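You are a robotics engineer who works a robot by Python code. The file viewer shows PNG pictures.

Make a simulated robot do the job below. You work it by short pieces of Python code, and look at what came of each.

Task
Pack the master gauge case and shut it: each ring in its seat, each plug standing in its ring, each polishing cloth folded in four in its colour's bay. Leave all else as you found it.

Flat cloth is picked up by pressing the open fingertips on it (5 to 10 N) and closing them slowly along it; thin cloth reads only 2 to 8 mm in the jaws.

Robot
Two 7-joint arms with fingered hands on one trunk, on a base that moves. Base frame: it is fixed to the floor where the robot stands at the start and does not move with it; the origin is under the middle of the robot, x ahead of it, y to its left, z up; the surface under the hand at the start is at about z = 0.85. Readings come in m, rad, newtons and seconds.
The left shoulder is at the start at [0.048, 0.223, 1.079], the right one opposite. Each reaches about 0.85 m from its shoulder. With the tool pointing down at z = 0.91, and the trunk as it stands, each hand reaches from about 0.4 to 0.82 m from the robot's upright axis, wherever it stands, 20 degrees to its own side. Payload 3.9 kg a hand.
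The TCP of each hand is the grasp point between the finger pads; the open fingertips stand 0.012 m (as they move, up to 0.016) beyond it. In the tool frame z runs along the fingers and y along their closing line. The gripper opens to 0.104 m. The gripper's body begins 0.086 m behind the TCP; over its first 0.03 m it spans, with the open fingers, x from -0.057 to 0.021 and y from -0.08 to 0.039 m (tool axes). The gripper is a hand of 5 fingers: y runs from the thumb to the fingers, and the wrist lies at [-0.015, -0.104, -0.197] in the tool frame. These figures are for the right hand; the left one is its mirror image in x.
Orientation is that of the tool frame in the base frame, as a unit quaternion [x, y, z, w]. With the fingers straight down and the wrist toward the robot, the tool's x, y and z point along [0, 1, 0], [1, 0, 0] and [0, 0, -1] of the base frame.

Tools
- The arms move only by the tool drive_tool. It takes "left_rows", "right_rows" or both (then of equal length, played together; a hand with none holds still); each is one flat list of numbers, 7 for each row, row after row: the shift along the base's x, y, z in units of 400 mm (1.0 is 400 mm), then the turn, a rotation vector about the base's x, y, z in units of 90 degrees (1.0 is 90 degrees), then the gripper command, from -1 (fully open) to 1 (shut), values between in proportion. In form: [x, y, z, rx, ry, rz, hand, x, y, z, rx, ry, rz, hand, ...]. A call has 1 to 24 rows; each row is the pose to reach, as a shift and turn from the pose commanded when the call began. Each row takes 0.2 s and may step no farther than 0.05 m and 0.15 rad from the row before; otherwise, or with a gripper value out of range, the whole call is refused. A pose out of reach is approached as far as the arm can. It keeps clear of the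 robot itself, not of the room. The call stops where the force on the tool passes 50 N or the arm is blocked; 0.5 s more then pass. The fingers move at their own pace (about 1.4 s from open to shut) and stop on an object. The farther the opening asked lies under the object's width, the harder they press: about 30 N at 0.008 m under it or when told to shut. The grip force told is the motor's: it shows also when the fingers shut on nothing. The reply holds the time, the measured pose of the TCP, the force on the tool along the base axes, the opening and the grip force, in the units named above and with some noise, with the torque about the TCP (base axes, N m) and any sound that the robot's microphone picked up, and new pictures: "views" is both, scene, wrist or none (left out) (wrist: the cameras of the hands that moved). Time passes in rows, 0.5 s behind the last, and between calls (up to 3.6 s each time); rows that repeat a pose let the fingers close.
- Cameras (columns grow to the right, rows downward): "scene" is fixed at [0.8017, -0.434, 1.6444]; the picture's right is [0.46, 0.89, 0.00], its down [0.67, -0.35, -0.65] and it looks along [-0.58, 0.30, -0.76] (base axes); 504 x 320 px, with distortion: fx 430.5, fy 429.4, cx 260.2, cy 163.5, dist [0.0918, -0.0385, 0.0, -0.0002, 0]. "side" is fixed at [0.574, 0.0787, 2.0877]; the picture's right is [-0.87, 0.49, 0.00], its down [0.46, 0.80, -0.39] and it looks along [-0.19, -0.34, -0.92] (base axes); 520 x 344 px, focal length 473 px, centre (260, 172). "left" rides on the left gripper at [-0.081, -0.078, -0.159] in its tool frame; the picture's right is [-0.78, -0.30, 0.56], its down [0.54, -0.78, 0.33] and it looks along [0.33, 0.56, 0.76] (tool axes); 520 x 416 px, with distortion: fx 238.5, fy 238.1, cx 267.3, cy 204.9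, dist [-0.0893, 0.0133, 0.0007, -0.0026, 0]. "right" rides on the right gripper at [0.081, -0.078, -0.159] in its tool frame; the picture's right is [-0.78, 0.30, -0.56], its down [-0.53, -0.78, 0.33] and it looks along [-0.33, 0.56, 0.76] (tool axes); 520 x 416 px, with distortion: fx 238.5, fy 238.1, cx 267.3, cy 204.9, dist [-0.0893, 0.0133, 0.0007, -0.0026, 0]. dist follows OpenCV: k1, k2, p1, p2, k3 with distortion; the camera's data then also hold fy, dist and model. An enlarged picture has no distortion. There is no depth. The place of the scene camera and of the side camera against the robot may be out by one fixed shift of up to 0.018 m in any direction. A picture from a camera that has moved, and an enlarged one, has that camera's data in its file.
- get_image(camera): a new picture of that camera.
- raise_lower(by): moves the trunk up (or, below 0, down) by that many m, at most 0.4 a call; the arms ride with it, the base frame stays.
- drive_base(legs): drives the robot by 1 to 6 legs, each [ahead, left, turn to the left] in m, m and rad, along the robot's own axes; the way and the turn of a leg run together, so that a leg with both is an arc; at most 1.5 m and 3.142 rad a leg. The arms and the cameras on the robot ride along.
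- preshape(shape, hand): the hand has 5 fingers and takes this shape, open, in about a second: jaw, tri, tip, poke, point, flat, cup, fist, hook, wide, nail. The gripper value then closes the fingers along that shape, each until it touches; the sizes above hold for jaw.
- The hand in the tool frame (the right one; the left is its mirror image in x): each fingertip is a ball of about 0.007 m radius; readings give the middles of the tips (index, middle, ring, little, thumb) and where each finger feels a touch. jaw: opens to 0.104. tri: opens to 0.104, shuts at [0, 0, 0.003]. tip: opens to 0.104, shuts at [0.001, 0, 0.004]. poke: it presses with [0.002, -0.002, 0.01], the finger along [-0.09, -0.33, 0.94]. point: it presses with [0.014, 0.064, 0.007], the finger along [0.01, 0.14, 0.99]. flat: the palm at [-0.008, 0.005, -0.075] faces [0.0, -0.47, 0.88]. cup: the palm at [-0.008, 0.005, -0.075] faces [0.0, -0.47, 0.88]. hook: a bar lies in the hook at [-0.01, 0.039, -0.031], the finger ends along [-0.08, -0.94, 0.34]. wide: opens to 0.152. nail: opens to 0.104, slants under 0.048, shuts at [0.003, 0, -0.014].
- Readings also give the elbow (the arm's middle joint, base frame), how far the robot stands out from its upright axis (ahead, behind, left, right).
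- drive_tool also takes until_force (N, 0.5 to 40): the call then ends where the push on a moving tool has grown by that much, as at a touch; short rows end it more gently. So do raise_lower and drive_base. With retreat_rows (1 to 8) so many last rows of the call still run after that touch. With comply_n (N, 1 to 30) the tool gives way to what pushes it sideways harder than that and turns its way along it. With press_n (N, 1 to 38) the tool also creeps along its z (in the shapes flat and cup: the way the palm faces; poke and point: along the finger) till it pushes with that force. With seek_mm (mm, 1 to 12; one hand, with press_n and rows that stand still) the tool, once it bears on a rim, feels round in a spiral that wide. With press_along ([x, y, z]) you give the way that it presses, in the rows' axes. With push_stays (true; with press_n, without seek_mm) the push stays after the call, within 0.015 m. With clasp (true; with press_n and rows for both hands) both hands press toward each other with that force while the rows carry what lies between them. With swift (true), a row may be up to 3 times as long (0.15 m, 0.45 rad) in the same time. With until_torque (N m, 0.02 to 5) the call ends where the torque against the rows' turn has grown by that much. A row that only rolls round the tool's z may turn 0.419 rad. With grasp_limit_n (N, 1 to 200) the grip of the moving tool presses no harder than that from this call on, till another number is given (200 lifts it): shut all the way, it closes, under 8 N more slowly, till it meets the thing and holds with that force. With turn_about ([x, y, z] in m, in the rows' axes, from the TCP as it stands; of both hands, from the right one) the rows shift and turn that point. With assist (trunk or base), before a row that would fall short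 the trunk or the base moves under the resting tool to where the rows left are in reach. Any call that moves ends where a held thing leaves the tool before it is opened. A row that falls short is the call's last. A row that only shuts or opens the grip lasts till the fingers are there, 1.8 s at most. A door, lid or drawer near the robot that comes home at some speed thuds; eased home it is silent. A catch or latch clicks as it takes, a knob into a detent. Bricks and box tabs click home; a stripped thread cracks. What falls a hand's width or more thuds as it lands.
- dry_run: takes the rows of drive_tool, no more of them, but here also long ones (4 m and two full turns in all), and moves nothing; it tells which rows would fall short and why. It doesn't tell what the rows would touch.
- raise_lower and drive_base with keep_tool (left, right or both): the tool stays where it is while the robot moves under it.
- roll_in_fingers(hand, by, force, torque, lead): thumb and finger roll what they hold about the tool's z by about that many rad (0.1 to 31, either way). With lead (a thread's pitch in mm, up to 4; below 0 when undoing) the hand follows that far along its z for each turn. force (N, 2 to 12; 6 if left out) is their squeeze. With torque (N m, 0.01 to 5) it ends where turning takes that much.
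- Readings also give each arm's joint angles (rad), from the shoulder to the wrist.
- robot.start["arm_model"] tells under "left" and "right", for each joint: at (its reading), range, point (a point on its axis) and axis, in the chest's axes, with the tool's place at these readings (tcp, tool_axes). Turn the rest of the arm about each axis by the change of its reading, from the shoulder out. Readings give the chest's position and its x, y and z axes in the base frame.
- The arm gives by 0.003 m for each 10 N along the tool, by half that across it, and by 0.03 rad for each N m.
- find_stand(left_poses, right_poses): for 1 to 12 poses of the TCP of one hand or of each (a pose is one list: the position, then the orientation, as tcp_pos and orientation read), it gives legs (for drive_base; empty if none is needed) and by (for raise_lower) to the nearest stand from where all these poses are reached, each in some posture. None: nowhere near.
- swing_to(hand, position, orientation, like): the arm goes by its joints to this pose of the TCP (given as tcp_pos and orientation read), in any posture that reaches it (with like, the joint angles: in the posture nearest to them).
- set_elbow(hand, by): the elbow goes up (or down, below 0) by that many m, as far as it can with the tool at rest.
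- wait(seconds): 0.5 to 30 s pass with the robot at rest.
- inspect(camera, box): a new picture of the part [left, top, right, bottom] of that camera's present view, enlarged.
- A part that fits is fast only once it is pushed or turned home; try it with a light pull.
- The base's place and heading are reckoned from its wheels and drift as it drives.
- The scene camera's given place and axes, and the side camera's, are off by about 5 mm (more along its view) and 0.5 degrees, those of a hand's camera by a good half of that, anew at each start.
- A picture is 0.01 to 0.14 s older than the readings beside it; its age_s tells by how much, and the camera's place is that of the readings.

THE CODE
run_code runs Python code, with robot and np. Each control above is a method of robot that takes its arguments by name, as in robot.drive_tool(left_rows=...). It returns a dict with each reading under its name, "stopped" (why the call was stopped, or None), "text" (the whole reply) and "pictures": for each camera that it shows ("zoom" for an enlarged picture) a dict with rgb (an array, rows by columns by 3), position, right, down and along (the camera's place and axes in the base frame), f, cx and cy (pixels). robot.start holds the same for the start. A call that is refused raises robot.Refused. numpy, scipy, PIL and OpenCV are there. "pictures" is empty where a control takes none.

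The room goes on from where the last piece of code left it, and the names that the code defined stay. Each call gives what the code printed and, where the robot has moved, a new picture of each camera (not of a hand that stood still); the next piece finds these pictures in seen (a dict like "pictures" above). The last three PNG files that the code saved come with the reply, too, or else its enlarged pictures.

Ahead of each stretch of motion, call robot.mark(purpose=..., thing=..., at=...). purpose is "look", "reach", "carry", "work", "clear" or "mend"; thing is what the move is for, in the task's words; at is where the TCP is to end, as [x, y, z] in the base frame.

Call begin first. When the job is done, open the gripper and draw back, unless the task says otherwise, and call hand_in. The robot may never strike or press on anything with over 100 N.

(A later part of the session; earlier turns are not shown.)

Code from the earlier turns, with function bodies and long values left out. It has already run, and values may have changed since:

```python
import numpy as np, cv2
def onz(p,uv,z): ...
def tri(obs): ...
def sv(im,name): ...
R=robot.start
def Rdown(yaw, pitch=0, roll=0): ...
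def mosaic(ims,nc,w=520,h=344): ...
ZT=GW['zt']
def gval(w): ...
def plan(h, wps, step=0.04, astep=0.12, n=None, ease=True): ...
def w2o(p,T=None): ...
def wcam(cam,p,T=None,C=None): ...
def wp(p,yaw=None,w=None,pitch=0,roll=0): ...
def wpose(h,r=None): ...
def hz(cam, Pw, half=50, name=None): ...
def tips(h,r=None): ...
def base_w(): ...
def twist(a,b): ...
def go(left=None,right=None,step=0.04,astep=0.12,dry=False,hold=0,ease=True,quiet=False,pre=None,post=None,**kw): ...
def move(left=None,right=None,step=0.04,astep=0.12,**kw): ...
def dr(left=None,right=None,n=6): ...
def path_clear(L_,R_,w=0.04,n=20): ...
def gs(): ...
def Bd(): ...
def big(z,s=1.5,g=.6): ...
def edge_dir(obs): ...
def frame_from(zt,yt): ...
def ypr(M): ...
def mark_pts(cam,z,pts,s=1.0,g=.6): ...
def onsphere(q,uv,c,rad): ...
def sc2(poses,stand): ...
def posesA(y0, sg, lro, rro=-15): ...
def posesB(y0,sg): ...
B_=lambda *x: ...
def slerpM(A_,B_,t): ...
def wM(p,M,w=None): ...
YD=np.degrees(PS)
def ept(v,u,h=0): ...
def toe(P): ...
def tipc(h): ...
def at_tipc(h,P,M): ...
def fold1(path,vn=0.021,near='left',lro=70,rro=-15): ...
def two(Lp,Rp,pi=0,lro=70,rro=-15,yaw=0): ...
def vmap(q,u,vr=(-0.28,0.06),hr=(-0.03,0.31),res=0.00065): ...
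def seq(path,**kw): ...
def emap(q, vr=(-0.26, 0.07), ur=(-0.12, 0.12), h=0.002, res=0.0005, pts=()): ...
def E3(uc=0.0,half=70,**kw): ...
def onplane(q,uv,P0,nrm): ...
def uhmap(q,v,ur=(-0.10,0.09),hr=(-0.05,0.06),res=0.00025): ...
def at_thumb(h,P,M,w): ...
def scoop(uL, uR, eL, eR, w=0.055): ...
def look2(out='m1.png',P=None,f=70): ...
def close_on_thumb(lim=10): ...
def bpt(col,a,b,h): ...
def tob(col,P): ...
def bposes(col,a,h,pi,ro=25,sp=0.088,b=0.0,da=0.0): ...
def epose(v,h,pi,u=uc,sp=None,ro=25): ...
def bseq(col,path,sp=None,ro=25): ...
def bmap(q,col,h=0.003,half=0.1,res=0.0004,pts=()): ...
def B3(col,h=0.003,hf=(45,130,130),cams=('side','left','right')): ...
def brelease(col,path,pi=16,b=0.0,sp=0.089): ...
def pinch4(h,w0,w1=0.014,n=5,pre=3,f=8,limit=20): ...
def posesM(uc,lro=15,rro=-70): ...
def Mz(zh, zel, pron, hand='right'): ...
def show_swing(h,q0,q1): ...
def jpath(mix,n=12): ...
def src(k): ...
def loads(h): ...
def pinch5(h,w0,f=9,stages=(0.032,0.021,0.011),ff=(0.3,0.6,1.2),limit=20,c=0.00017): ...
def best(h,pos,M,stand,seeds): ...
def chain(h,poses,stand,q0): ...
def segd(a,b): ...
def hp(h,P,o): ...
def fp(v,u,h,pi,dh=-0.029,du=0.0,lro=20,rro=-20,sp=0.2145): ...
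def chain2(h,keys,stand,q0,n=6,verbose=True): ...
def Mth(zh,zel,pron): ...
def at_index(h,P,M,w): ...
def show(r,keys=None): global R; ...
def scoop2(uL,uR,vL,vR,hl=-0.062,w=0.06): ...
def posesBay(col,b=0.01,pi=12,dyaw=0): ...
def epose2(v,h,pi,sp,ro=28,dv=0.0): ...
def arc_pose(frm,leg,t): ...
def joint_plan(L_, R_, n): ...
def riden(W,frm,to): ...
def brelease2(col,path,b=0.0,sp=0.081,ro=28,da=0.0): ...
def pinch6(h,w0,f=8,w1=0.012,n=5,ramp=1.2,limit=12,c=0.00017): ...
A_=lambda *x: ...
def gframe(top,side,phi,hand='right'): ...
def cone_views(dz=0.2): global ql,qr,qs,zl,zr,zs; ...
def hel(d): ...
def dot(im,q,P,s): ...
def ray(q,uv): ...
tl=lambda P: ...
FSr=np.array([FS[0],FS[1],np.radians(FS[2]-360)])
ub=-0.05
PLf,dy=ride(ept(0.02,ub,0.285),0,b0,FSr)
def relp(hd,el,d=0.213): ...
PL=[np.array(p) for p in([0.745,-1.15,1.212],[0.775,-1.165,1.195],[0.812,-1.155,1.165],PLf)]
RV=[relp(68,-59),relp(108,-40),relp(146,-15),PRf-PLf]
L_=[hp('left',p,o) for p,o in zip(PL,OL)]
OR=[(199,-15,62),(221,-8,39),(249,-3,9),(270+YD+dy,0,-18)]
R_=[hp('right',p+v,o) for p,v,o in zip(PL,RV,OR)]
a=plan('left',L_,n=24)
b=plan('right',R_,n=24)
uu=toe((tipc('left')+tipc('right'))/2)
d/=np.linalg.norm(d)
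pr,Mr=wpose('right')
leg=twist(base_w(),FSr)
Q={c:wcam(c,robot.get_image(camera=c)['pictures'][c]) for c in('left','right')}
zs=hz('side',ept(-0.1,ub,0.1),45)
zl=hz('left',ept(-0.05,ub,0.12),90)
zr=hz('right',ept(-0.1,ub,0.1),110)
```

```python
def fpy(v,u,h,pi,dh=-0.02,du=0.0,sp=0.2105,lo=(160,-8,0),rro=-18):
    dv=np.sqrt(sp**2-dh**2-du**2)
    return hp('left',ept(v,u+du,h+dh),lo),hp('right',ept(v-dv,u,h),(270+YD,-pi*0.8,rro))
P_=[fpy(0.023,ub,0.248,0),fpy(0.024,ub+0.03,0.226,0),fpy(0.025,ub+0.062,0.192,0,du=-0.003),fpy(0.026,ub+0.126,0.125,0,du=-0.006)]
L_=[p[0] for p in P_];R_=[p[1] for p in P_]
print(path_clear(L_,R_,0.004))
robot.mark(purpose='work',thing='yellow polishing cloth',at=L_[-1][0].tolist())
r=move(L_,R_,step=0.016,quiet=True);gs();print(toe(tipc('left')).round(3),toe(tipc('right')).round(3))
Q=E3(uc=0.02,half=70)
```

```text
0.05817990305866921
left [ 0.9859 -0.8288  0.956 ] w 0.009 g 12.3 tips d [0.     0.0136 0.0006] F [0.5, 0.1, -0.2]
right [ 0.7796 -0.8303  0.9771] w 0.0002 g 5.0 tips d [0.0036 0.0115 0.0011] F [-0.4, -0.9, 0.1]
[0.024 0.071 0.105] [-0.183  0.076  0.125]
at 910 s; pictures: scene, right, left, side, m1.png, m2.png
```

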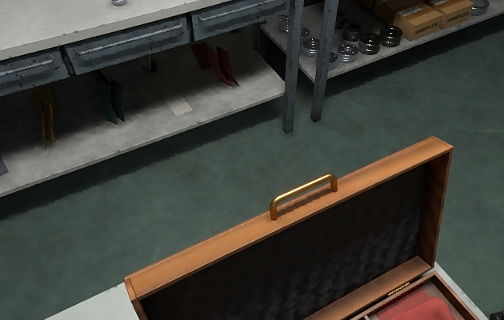

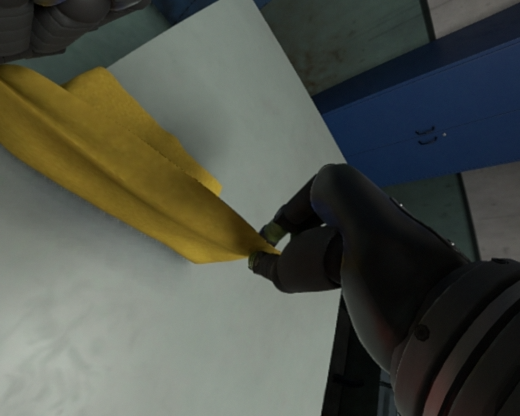

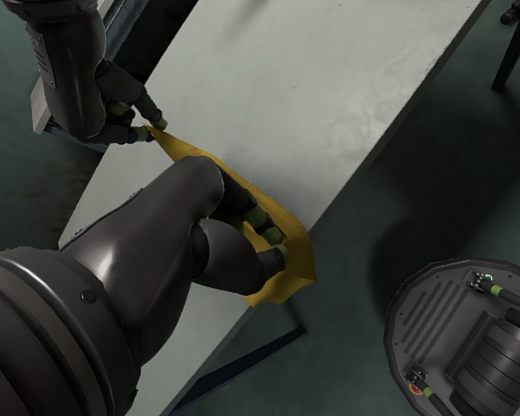

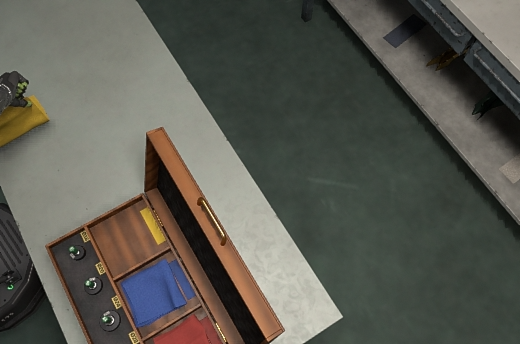

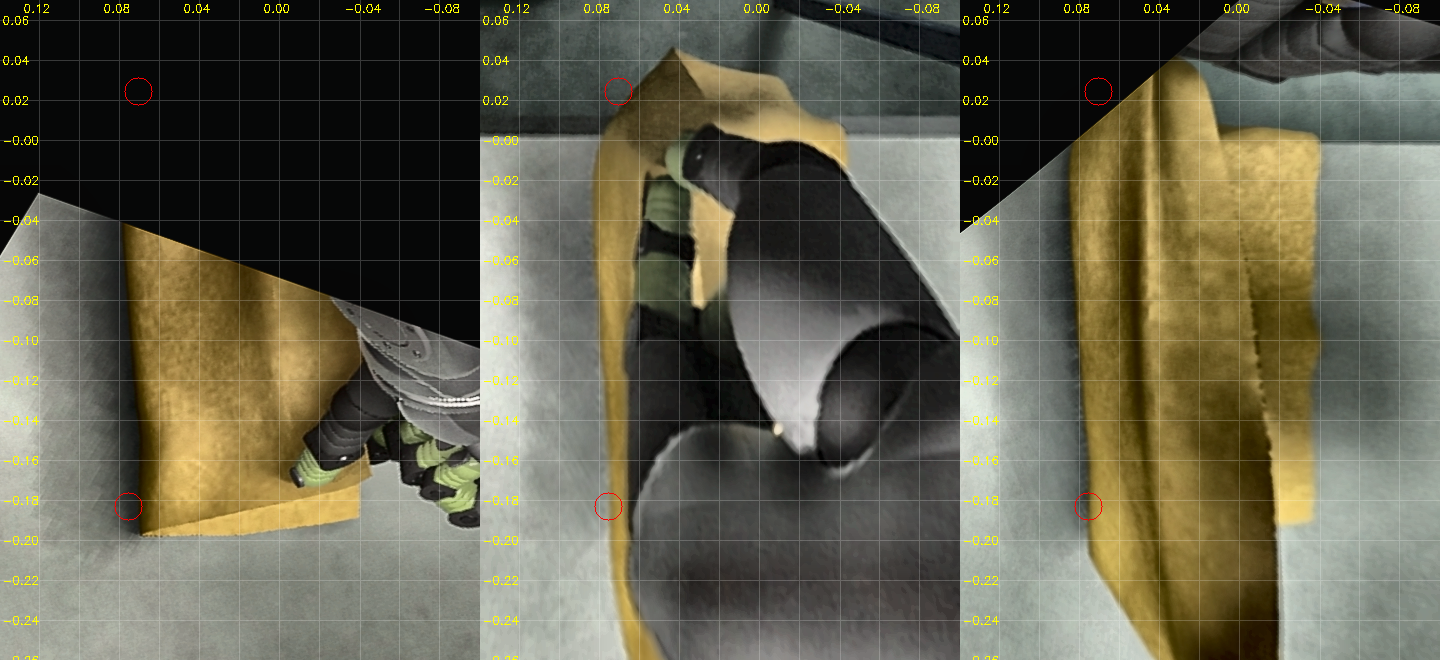

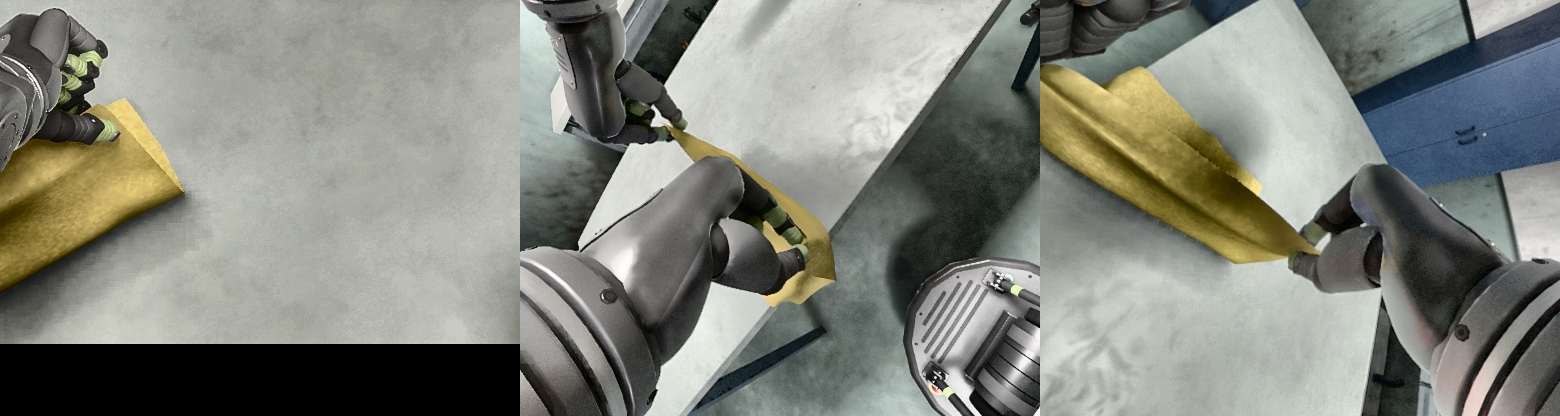

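```python
ue=-0.039
P_=[fpy(0.027,ue+0.092,0.108,8,dh=-0.018,du=0.003),fpy(0.029,ue+0.054,0.076,20,dh=-0.012,du=0.013),fpy(0.031,ue+0.029,0.042,32,dh=-0.003,du=0.018)]
L_=[p[0] for p in P_];R_=[p[1] for p in P_]
print(path_clear(L_,R_,0.004))
robot.mark(purpose='work',thing='yellow polishing cloth',at=L_[-1][0].tolist())
r=move(L_,R_,step=0.014,astep=0.08,quiet=True);gs();print(toe(tipc('left')).round(3),toe(tipc('right')).round(3),R['right_joint angles'])
Q=E3(uc=0.02,half=70)
z1=hz('left',ept(0,0,0.02),110);z2=hz('right',ept(-0.05,-0.01,0.02),110);sv(mosaic([big(z1,1.5,.55),big(z2,1.5,.55)],2,w=780,h=624),'m3.png')
```

```text
0.030976235224190435
left [ 0.9959 -0.8928  0.8895] w 0.009 g 12.4 tips d [0.     0.0136 0.0006] F [-1.5, 0.4, 0.7]
right [ 0.7857 -0.9181  0.8957] w 0.0002 g 5.0 tips d [0.0036 0.0115 0.0011] F [1.9, 0.3, -0.1]
[0.033 0.006 0.038] [-0.18  -0.011  0.044] [1.562, 0.023, -2.162, 0.99, -1.374, 0.766, 2.513]
at 912 s; pictures: scene, right, left, side, m1.png, m2.png, m3.png
```

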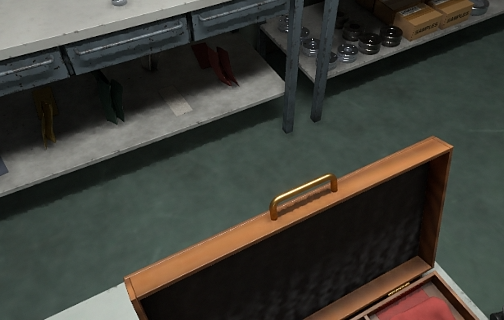

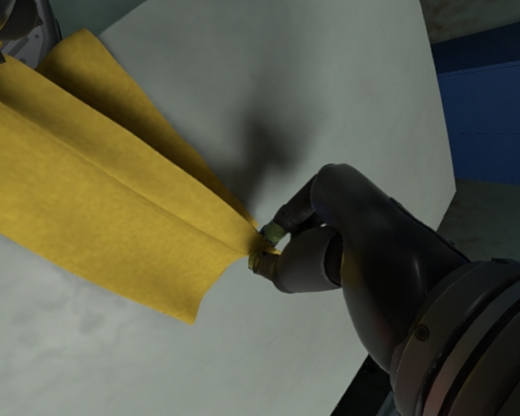

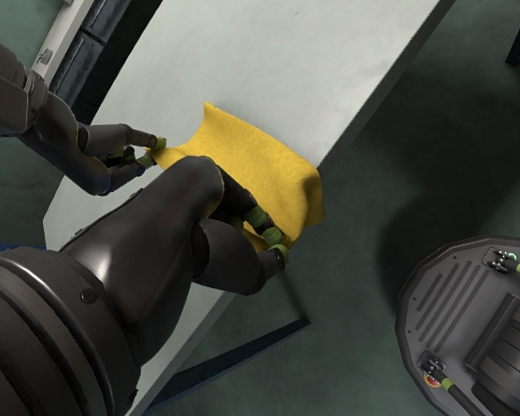

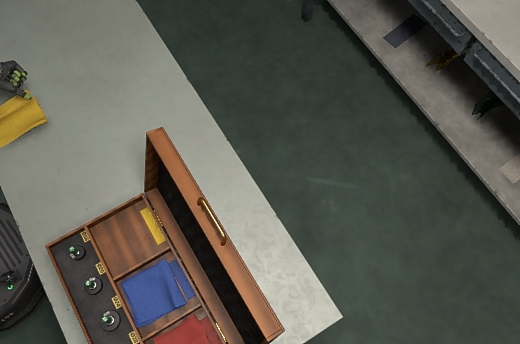

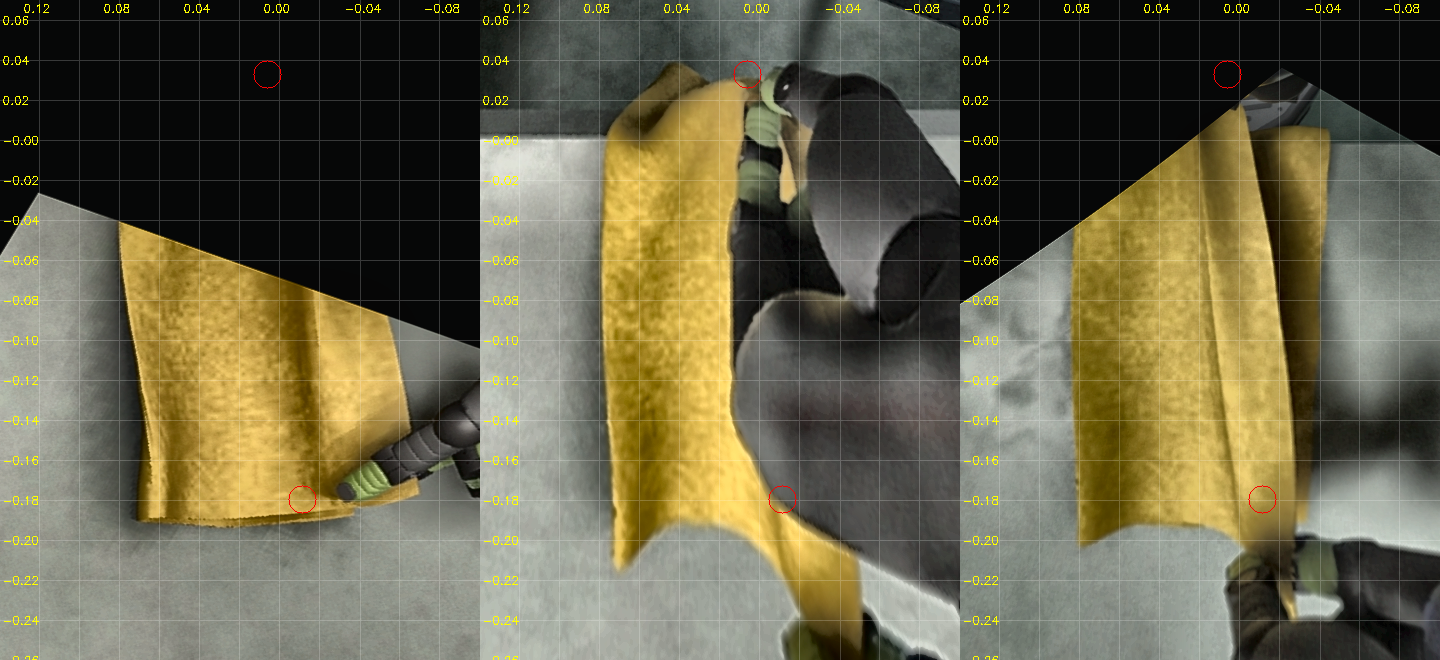

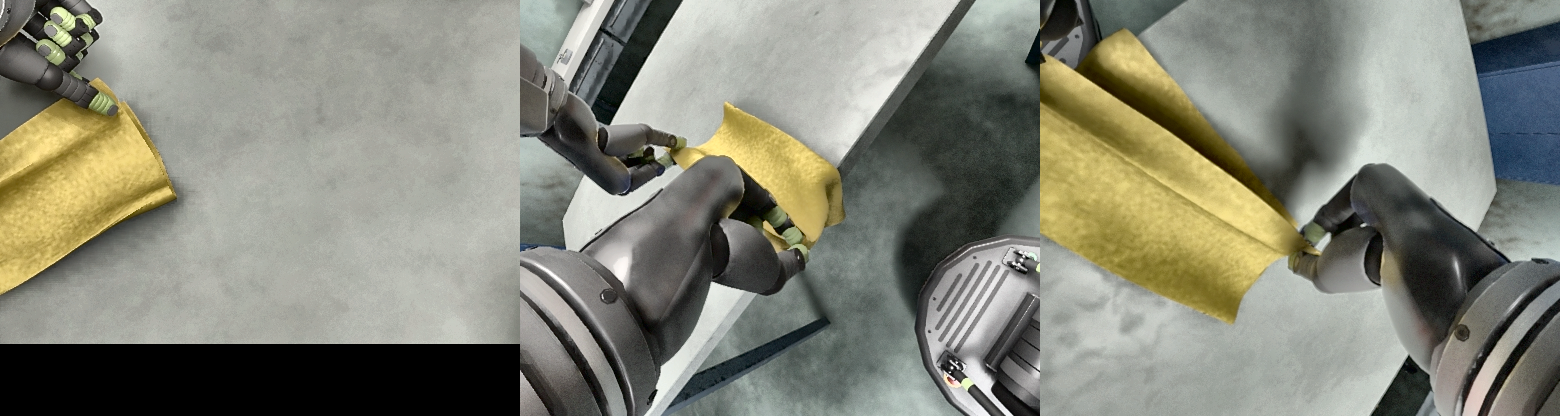

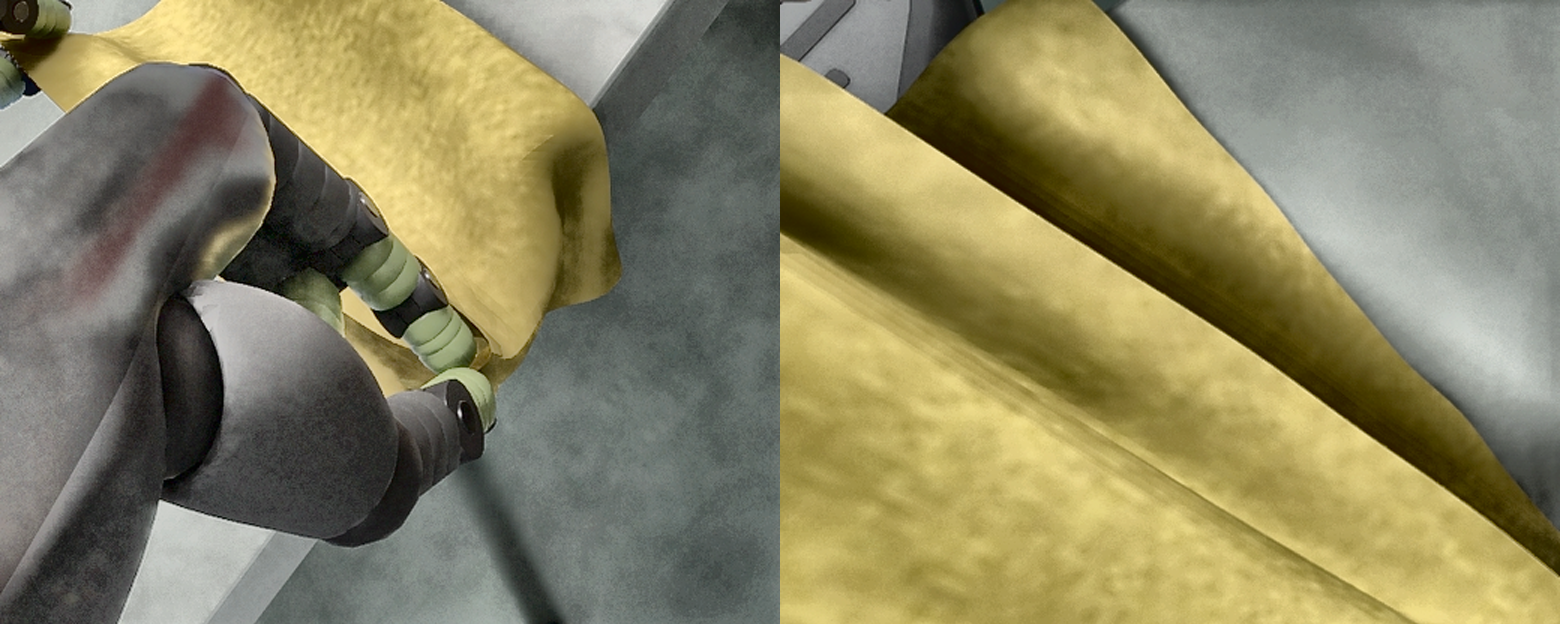

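```python
print(toe(Q['left']['position']).round(3),toe(Q['right']['position']).round(3),toe(Q['side']['position']).round(3))
z1=hz('left',tipc('left')+[0,-0.015,-0.005],45);z2=robot.inspect(camera='right',box=[0,10,130,114])['pictures']['zoom'];q1,q2=wcam('left',z1),wcam('right',z2)
sv(mosaic([big(z1,1.5,.5),big(z2,1.5,.55)],2,w=780,h=624),'m1.png')
```

```text
[0.114 0.057 0.207] [-0.051  0.003  0.194] [-0.37   0.982  1.241]
at 912 s; pictures: m1.png
```

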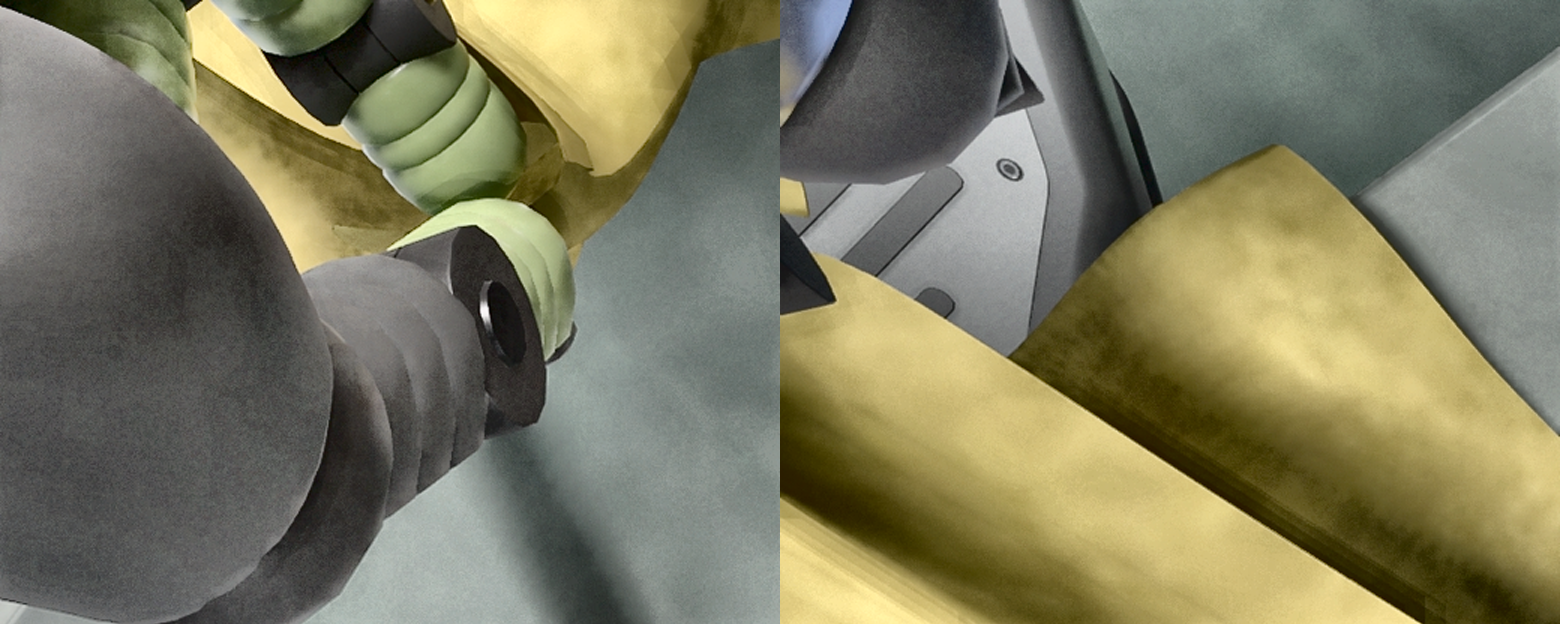

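```python
n_=np.cross(ray(q2,B_(60,262))[0],ray(q2,B_(400,465))[0]);c2=np.array(q2['position'])
for uv in((197,60),(260,112),(330,155),(392,192)):
    d_=ray(q1,B_(*uv))[0];c1=np.array(q1['position']);t_=n_@(c2-c1)/(n_@d_);print(uv,toe(c1+d_*t_).round(4))
for uv in((5,182),(27,215),(40,253),(60,262),(230,357),(400,465)):
    print(uv,[toe(onz(q2,B_(*uv),ZT+h_)).round(3) for h_ in(0.02,0.035)])
print(toe(tips('left')[0]).round(4),toe(tips('left')[4]).round(4))
```

```text
(197, 60) [0.0193 0.0065 0.0677]
(260, 112) [0.0341 0.0112 0.0783]
(330, 155) [0.0417 0.0131 0.0788]
(392, 192) [0.0475 0.0145 0.0786]
(5, 182) [array([ 0.016, -0.003,  0.02 ]), array([ 0.011, -0.003,  0.035])]
(27, 215) [array([ 0.014, -0.002,  0.02 ]), array([ 0.008, -0.002,  0.035])]
(40, 253) [array([ 0.012, -0.   ,  0.02 ]), array([0.006, 0.   , 0.035])]
(60, 262) [array([ 0.011, -0.001,  0.02 ]), array([ 0.005, -0.   ,  0.035])]
(230, 357) [array([-0.001, -0.004,  0.02 ]), array([-0.005, -0.003,  0.035])]
(400, 465) [array([-0.014, -0.007,  0.02 ]), array([-0.018, -0.006,  0.035])]
[0.0265 0.0087 0.0369] [0.039  0.0038 0.0394]
at 912 s; pictures: none, as the robot has not moved
```

```python
P_=[fpy(0.030,-0.016,0.031,37,dh=-0.002,du=0.003,sp=0.208),fpy(0.030,-0.017,0.021,40,dh=-0.002,du=-0.009,sp=0.208)]
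L_=[p[0] for p in P_];R_=[p[1] for p in P_]
print(path_clear(L_,R_,0.004))
robot.mark(purpose='work',thing='yellow polishing cloth',at=L_[-1][0].tolist())
r=move(L_,R_,step=0.009,astep=0.06,quiet=True);gs();print(toe(tipc('left')).round(3),toe(tipc('right')).round(3),R['right_joint angles'])
Q=E3(uc=0.02,half=70)
```

```text
0.031056947338957516
left [ 0.9934 -0.9235  0.8707] w 0.0096 g 11.5 tips d [0.     0.0136 0.0006] F [-0.2, 0.3, 0.2]
right [ 0.7871 -0.9225  0.8721] w 0.0002 g 4.9 tips d [0.0036 0.0115 0.0011] F [-0.4, 0.1, 0.3]
[ 0.029 -0.024  0.019] [-0.178 -0.016  0.021] [1.44, -0.058, -2.051, 0.824, -1.531, 0.915, 2.499]
at 915 s; pictures: scene, right, left, side, m1.png, m2.png
```

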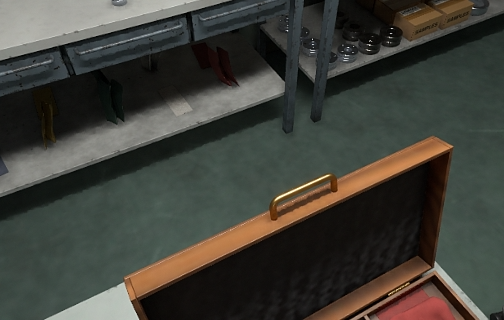

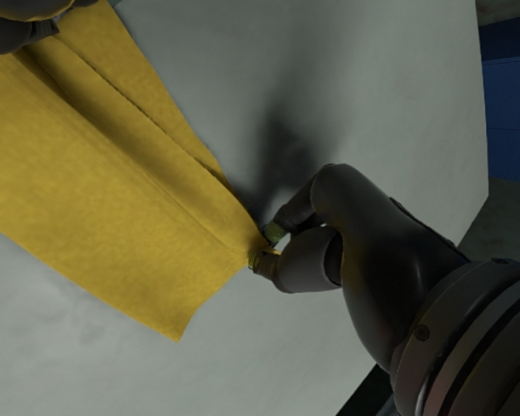

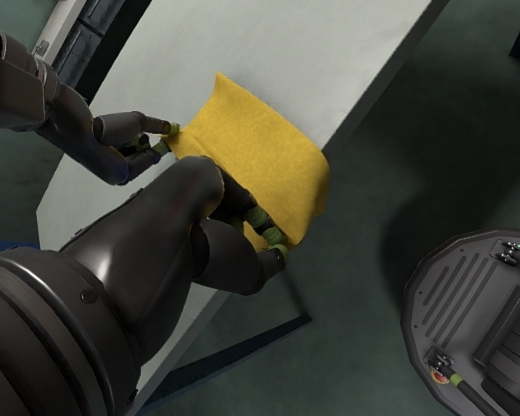

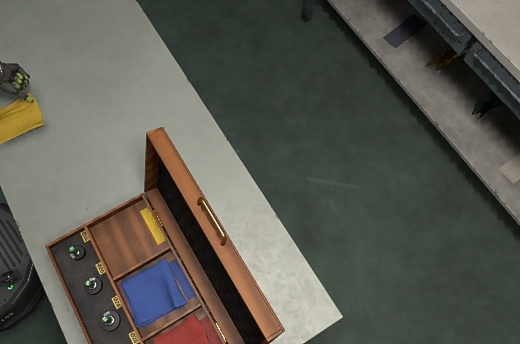

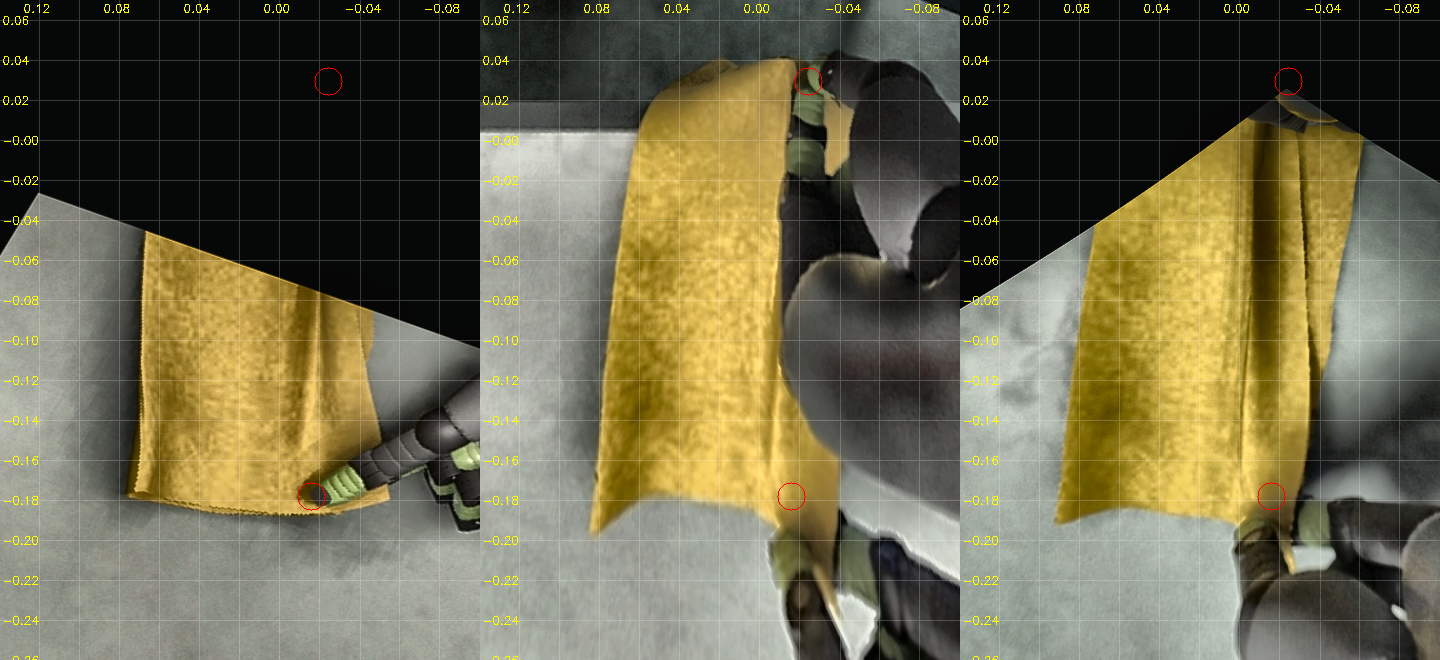

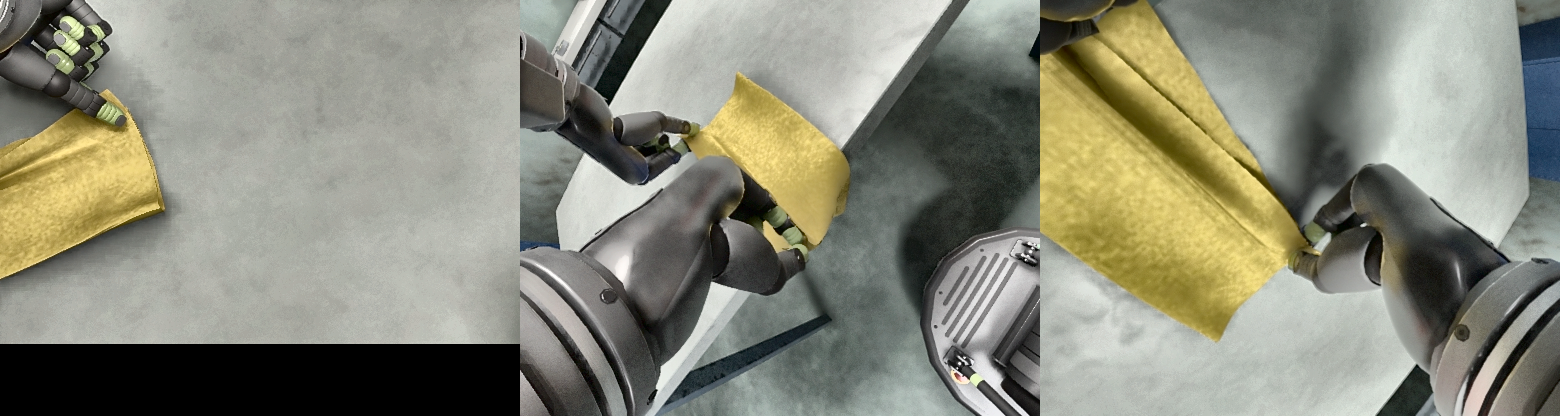

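```python
pl,Ml=wpose('left');pr,Mr=wpose('right')
MLs,MRs=Rdown(180+YD,65,-25),Rdown(180+YD,65,25)
SL,SR=ept(0.08,-0.068,-0.004),ept(0.08,0.076,-0.004)
La=[wM(pl+[0.002,-0.001,0.004],Ml,0.02),wM(pl+[0.012,-0.006,0.016],Rdown(162,-3,-2),0.028),wM(pl+[0.034,-0.016,0.024],Rdown(165,8,-6),0.036)]
Ra=[wM(pr+[0,-0.007,0.0],Mr,0.016),wM(pr+[-0.007,-0.022,0.004],Rdown(268,-22,-20),0.022),wM(pr+[-0.009,-0.036,0.025],Rdown(264,-9,-21),0.028)]
print(path_clear(La,Ra,0.035,n=20));print(dr(La,Ra,n=12))
robot.mark(purpose='clear',thing='yellow polishing cloth',at=La[-1][0].tolist())
r=move(La,Ra,step=0.008,astep=0.07,quiet=True,pre={'left':gval(0.018),'right':gval(0.012)});gs()
Q=E3(uc=0.0,half=70)
Lb=[wM(ept(0.088,-0.06,0.02),slerpM(wpose('left')[1],MLs,0.55),0.048),wM(SL,MLs,0.055)]
Rb=[wp(ept(-0.16,-0.03,0.105),255,0.04,2,-14),wp(ept(-0.085,0.07,0.135),230,0.045,14,3),wp(ept(0.01,0.13,0.09),200,0.055,28,20),wp(ept(0.074,0.10,0.03),184,0.055,52,25),wM(SR,MRs,0.055)]
print(path_clear(Lb,Rb,0.05,n=30));print(dr(Lb,Rb,n=24))
```

```text
0.02790835955481326
every row is in reach
left [ 1.0295 -0.9398  0.8961] w 0.0363 g 0.1 tips d [0.0001 0.0503 0.001 ] F [-0.9, -0.4, 0.4]
right [ 0.7793 -0.9561  0.8976] w 0.0271 g 0.0 tips d [0.0006 0.0422 0.0013] F [0.5, 0.8, 0.7]
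0.07192741214864454
every row is in reach
at 918 s; pictures: scene, right, left, side, m1.png, m2.png
```

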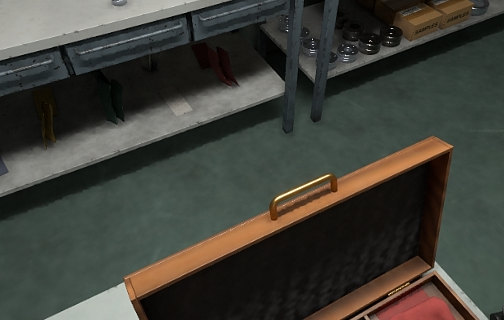

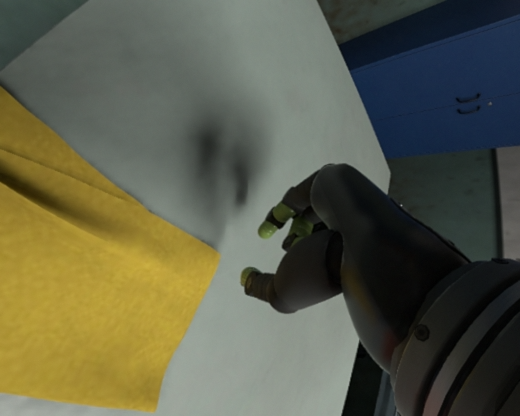

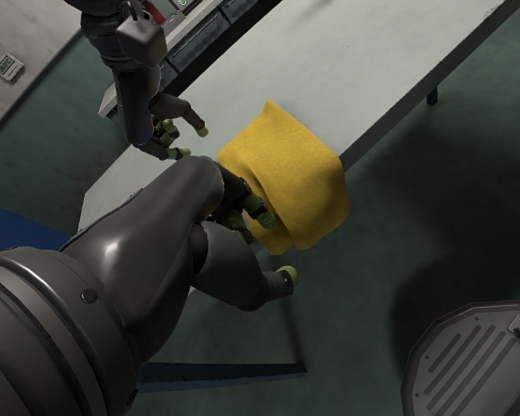

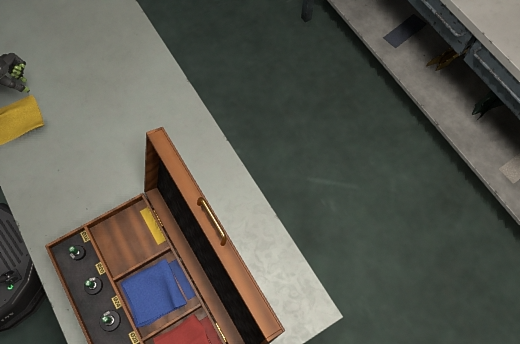

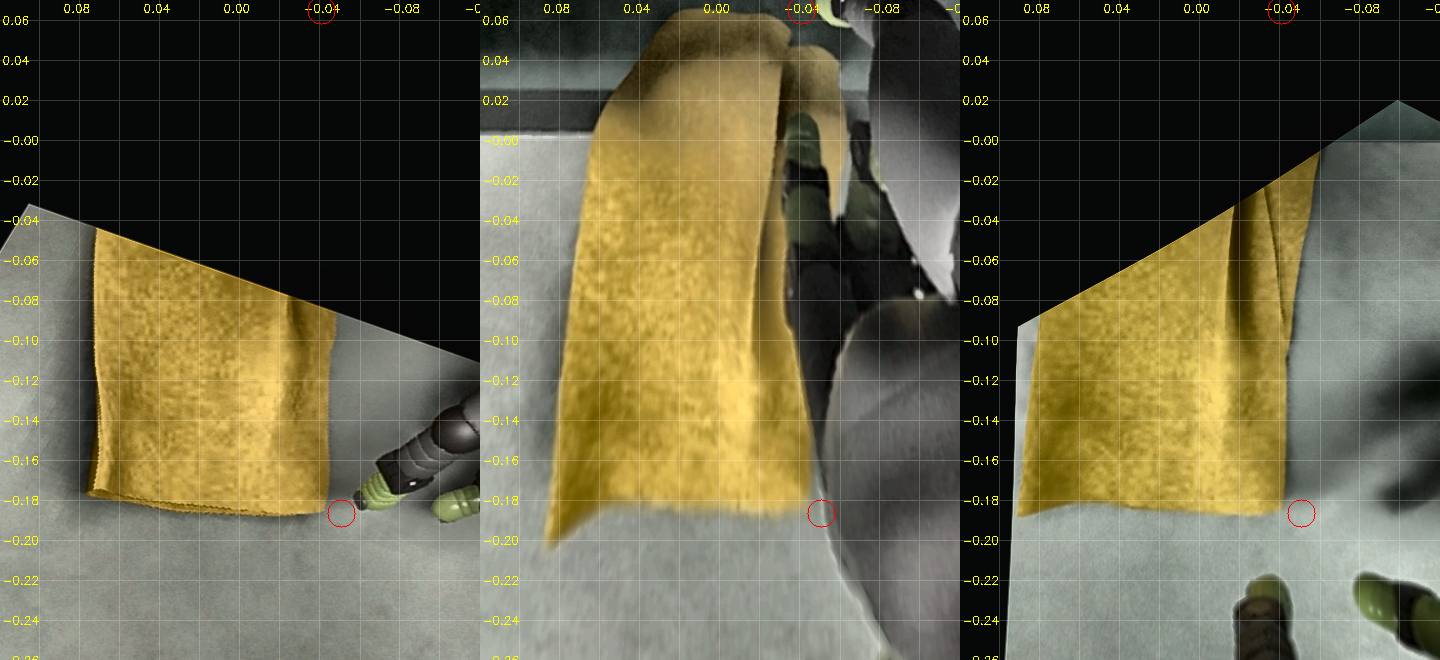

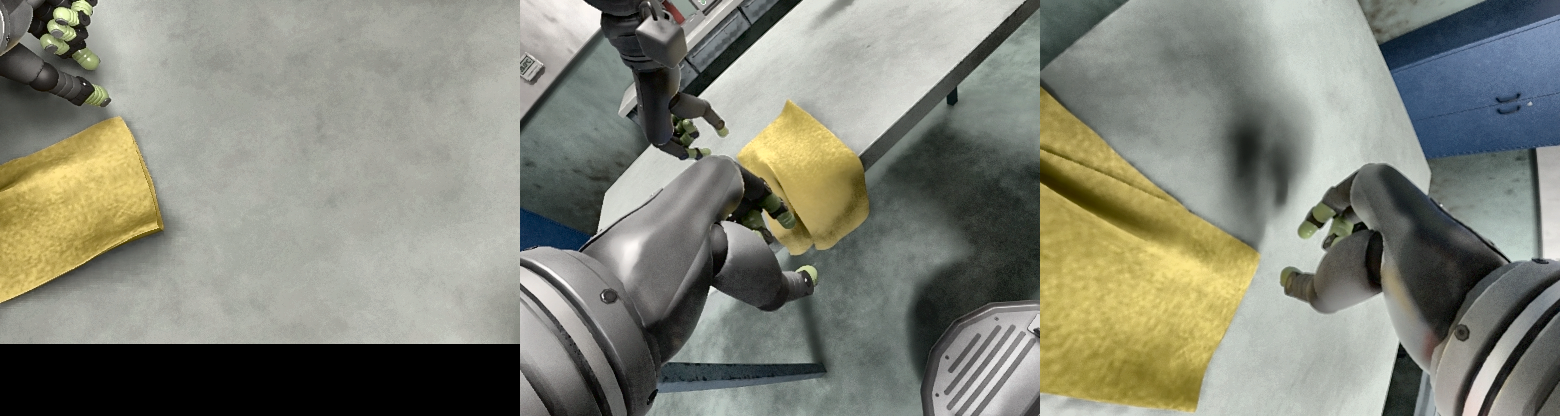

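```python
robot.mark(purpose='reach',thing='yellow polishing cloth',at=w2o(SR).tolist())
r=move(Lb,Rb,step=0.03,quiet=True);gs();print(R['left_joint angles'],R['right_joint angles'])
zl=hz('left',ept(0.025,-0.01,-0.015),85);zr=hz('right',ept(0.025,-0.01,-0.015),85)
sv(mosaic([big(zl,1.5,.5),big(zr,1.5,.5)],2,w=780,h=624),'m1.png')
ql,qr=wcam('left',zl),wcam('right',zr);print(toe(ql['position']),toe(qr['position']))
```

```text
left [ 1.0435 -0.9656  0.8438] w 0.0542 g 0.1 tips d [-0.0002  0.0692  0.0017] F [0.2, 0.4, 0.1]
right [ 1.0418 -0.8224  0.8438] w 0.0546 g 0.0 tips d [-0.0016  0.0685  0.0009] F [0.8, -0.6, -0.5]
[0.637, 0.66, -2.066, 1.618, -1.606, -1.471, 2.581] [-0.367, 0.351, -0.738, 1.639, -2.372, -0.887, 2.616]
[ 0.26992982 -0.0668035  -0.00336816] [ 0.27578212  0.07065796 -0.00157184]
at 923 s; pictures: scene, right, left, side, m1.png
```

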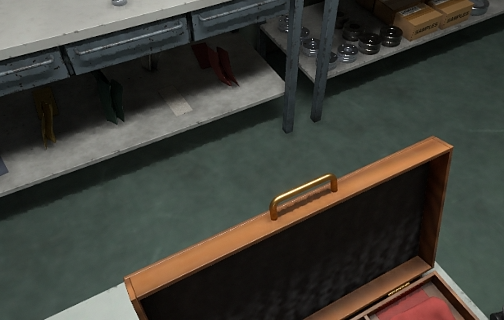

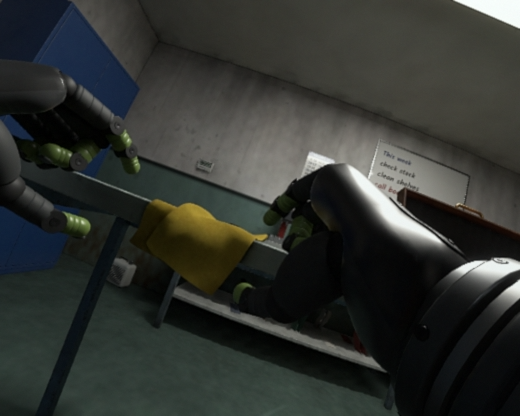

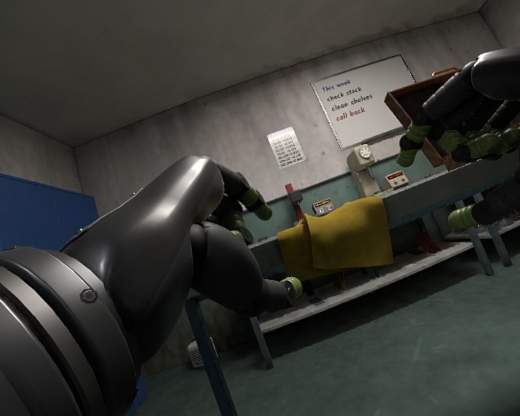

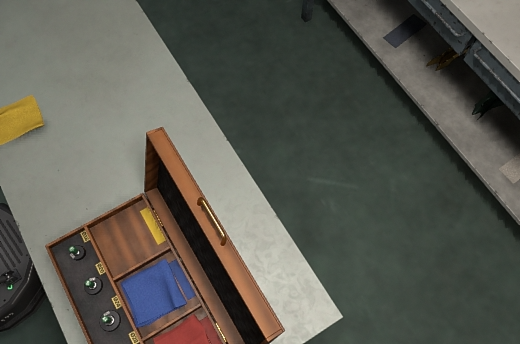

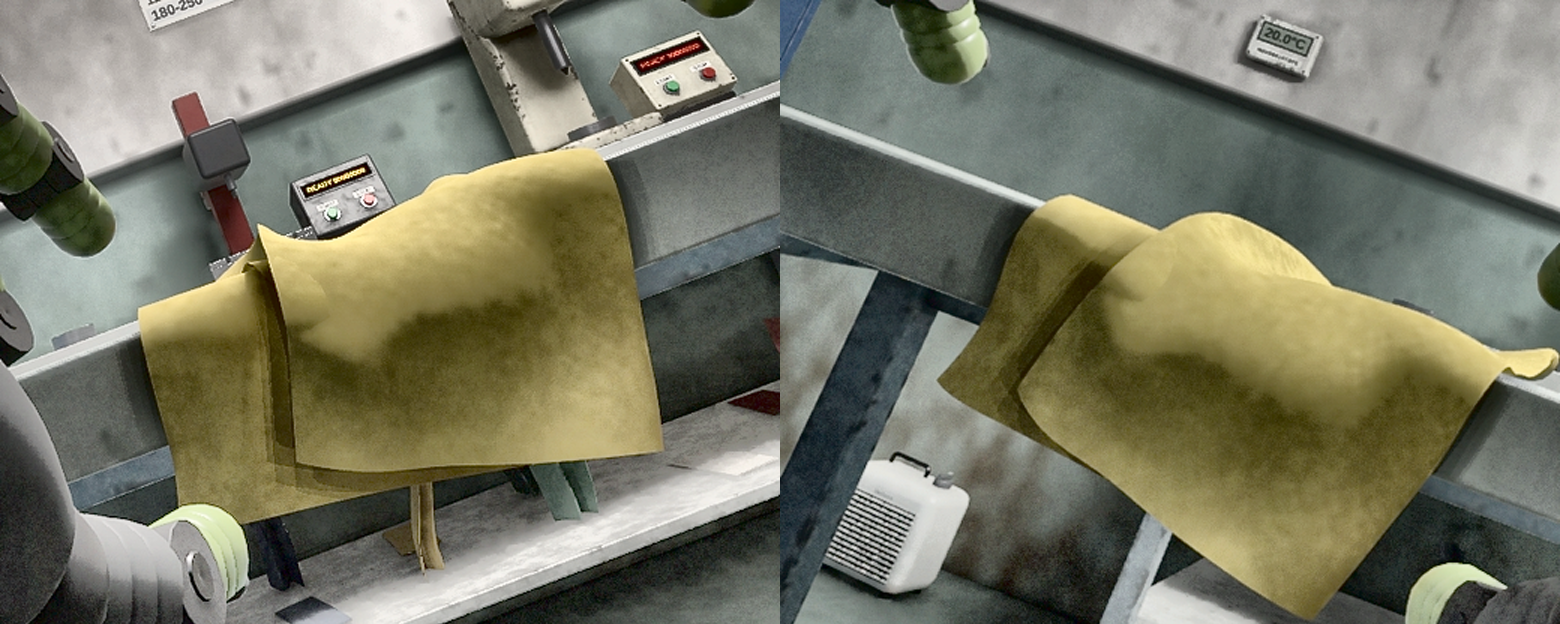

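```python
for nm,a,b in(('top corner',(295,461),(240,393)),('bottom corner',(180,528),(159,380)),('fold end',(662,452),(535,620))):
    P,e=tri([(ql,B_(*a)),(qr,B_(*b))]);print(nm,toe(P).round(4),e)
P=ept(0.025,-0.028,-0.018)
z1=hz('left',P,42);z2=hz('right',P,42)
sv(mosaic([big(z1,1.5,.4),big(z2,1.5,.4)],2,w=780,h=624),'m1.png')
zs=hz('side',ept(-0.1,0.0,0),30);sv(big(zs,1.5,.7),'m2.png')
```

```text
top corner [ 0.0232 -0.0399 -0.0438] [0.0025, 0.0025]
bottom corner [ 0.0008 -0.0703 -0.0522] [0.0022, 0.0022]
fold end [ 0.0122  0.0434 -0.0722] [0.0013, 0.0013]
at 923 s; pictures: m1.png, m2.png
```

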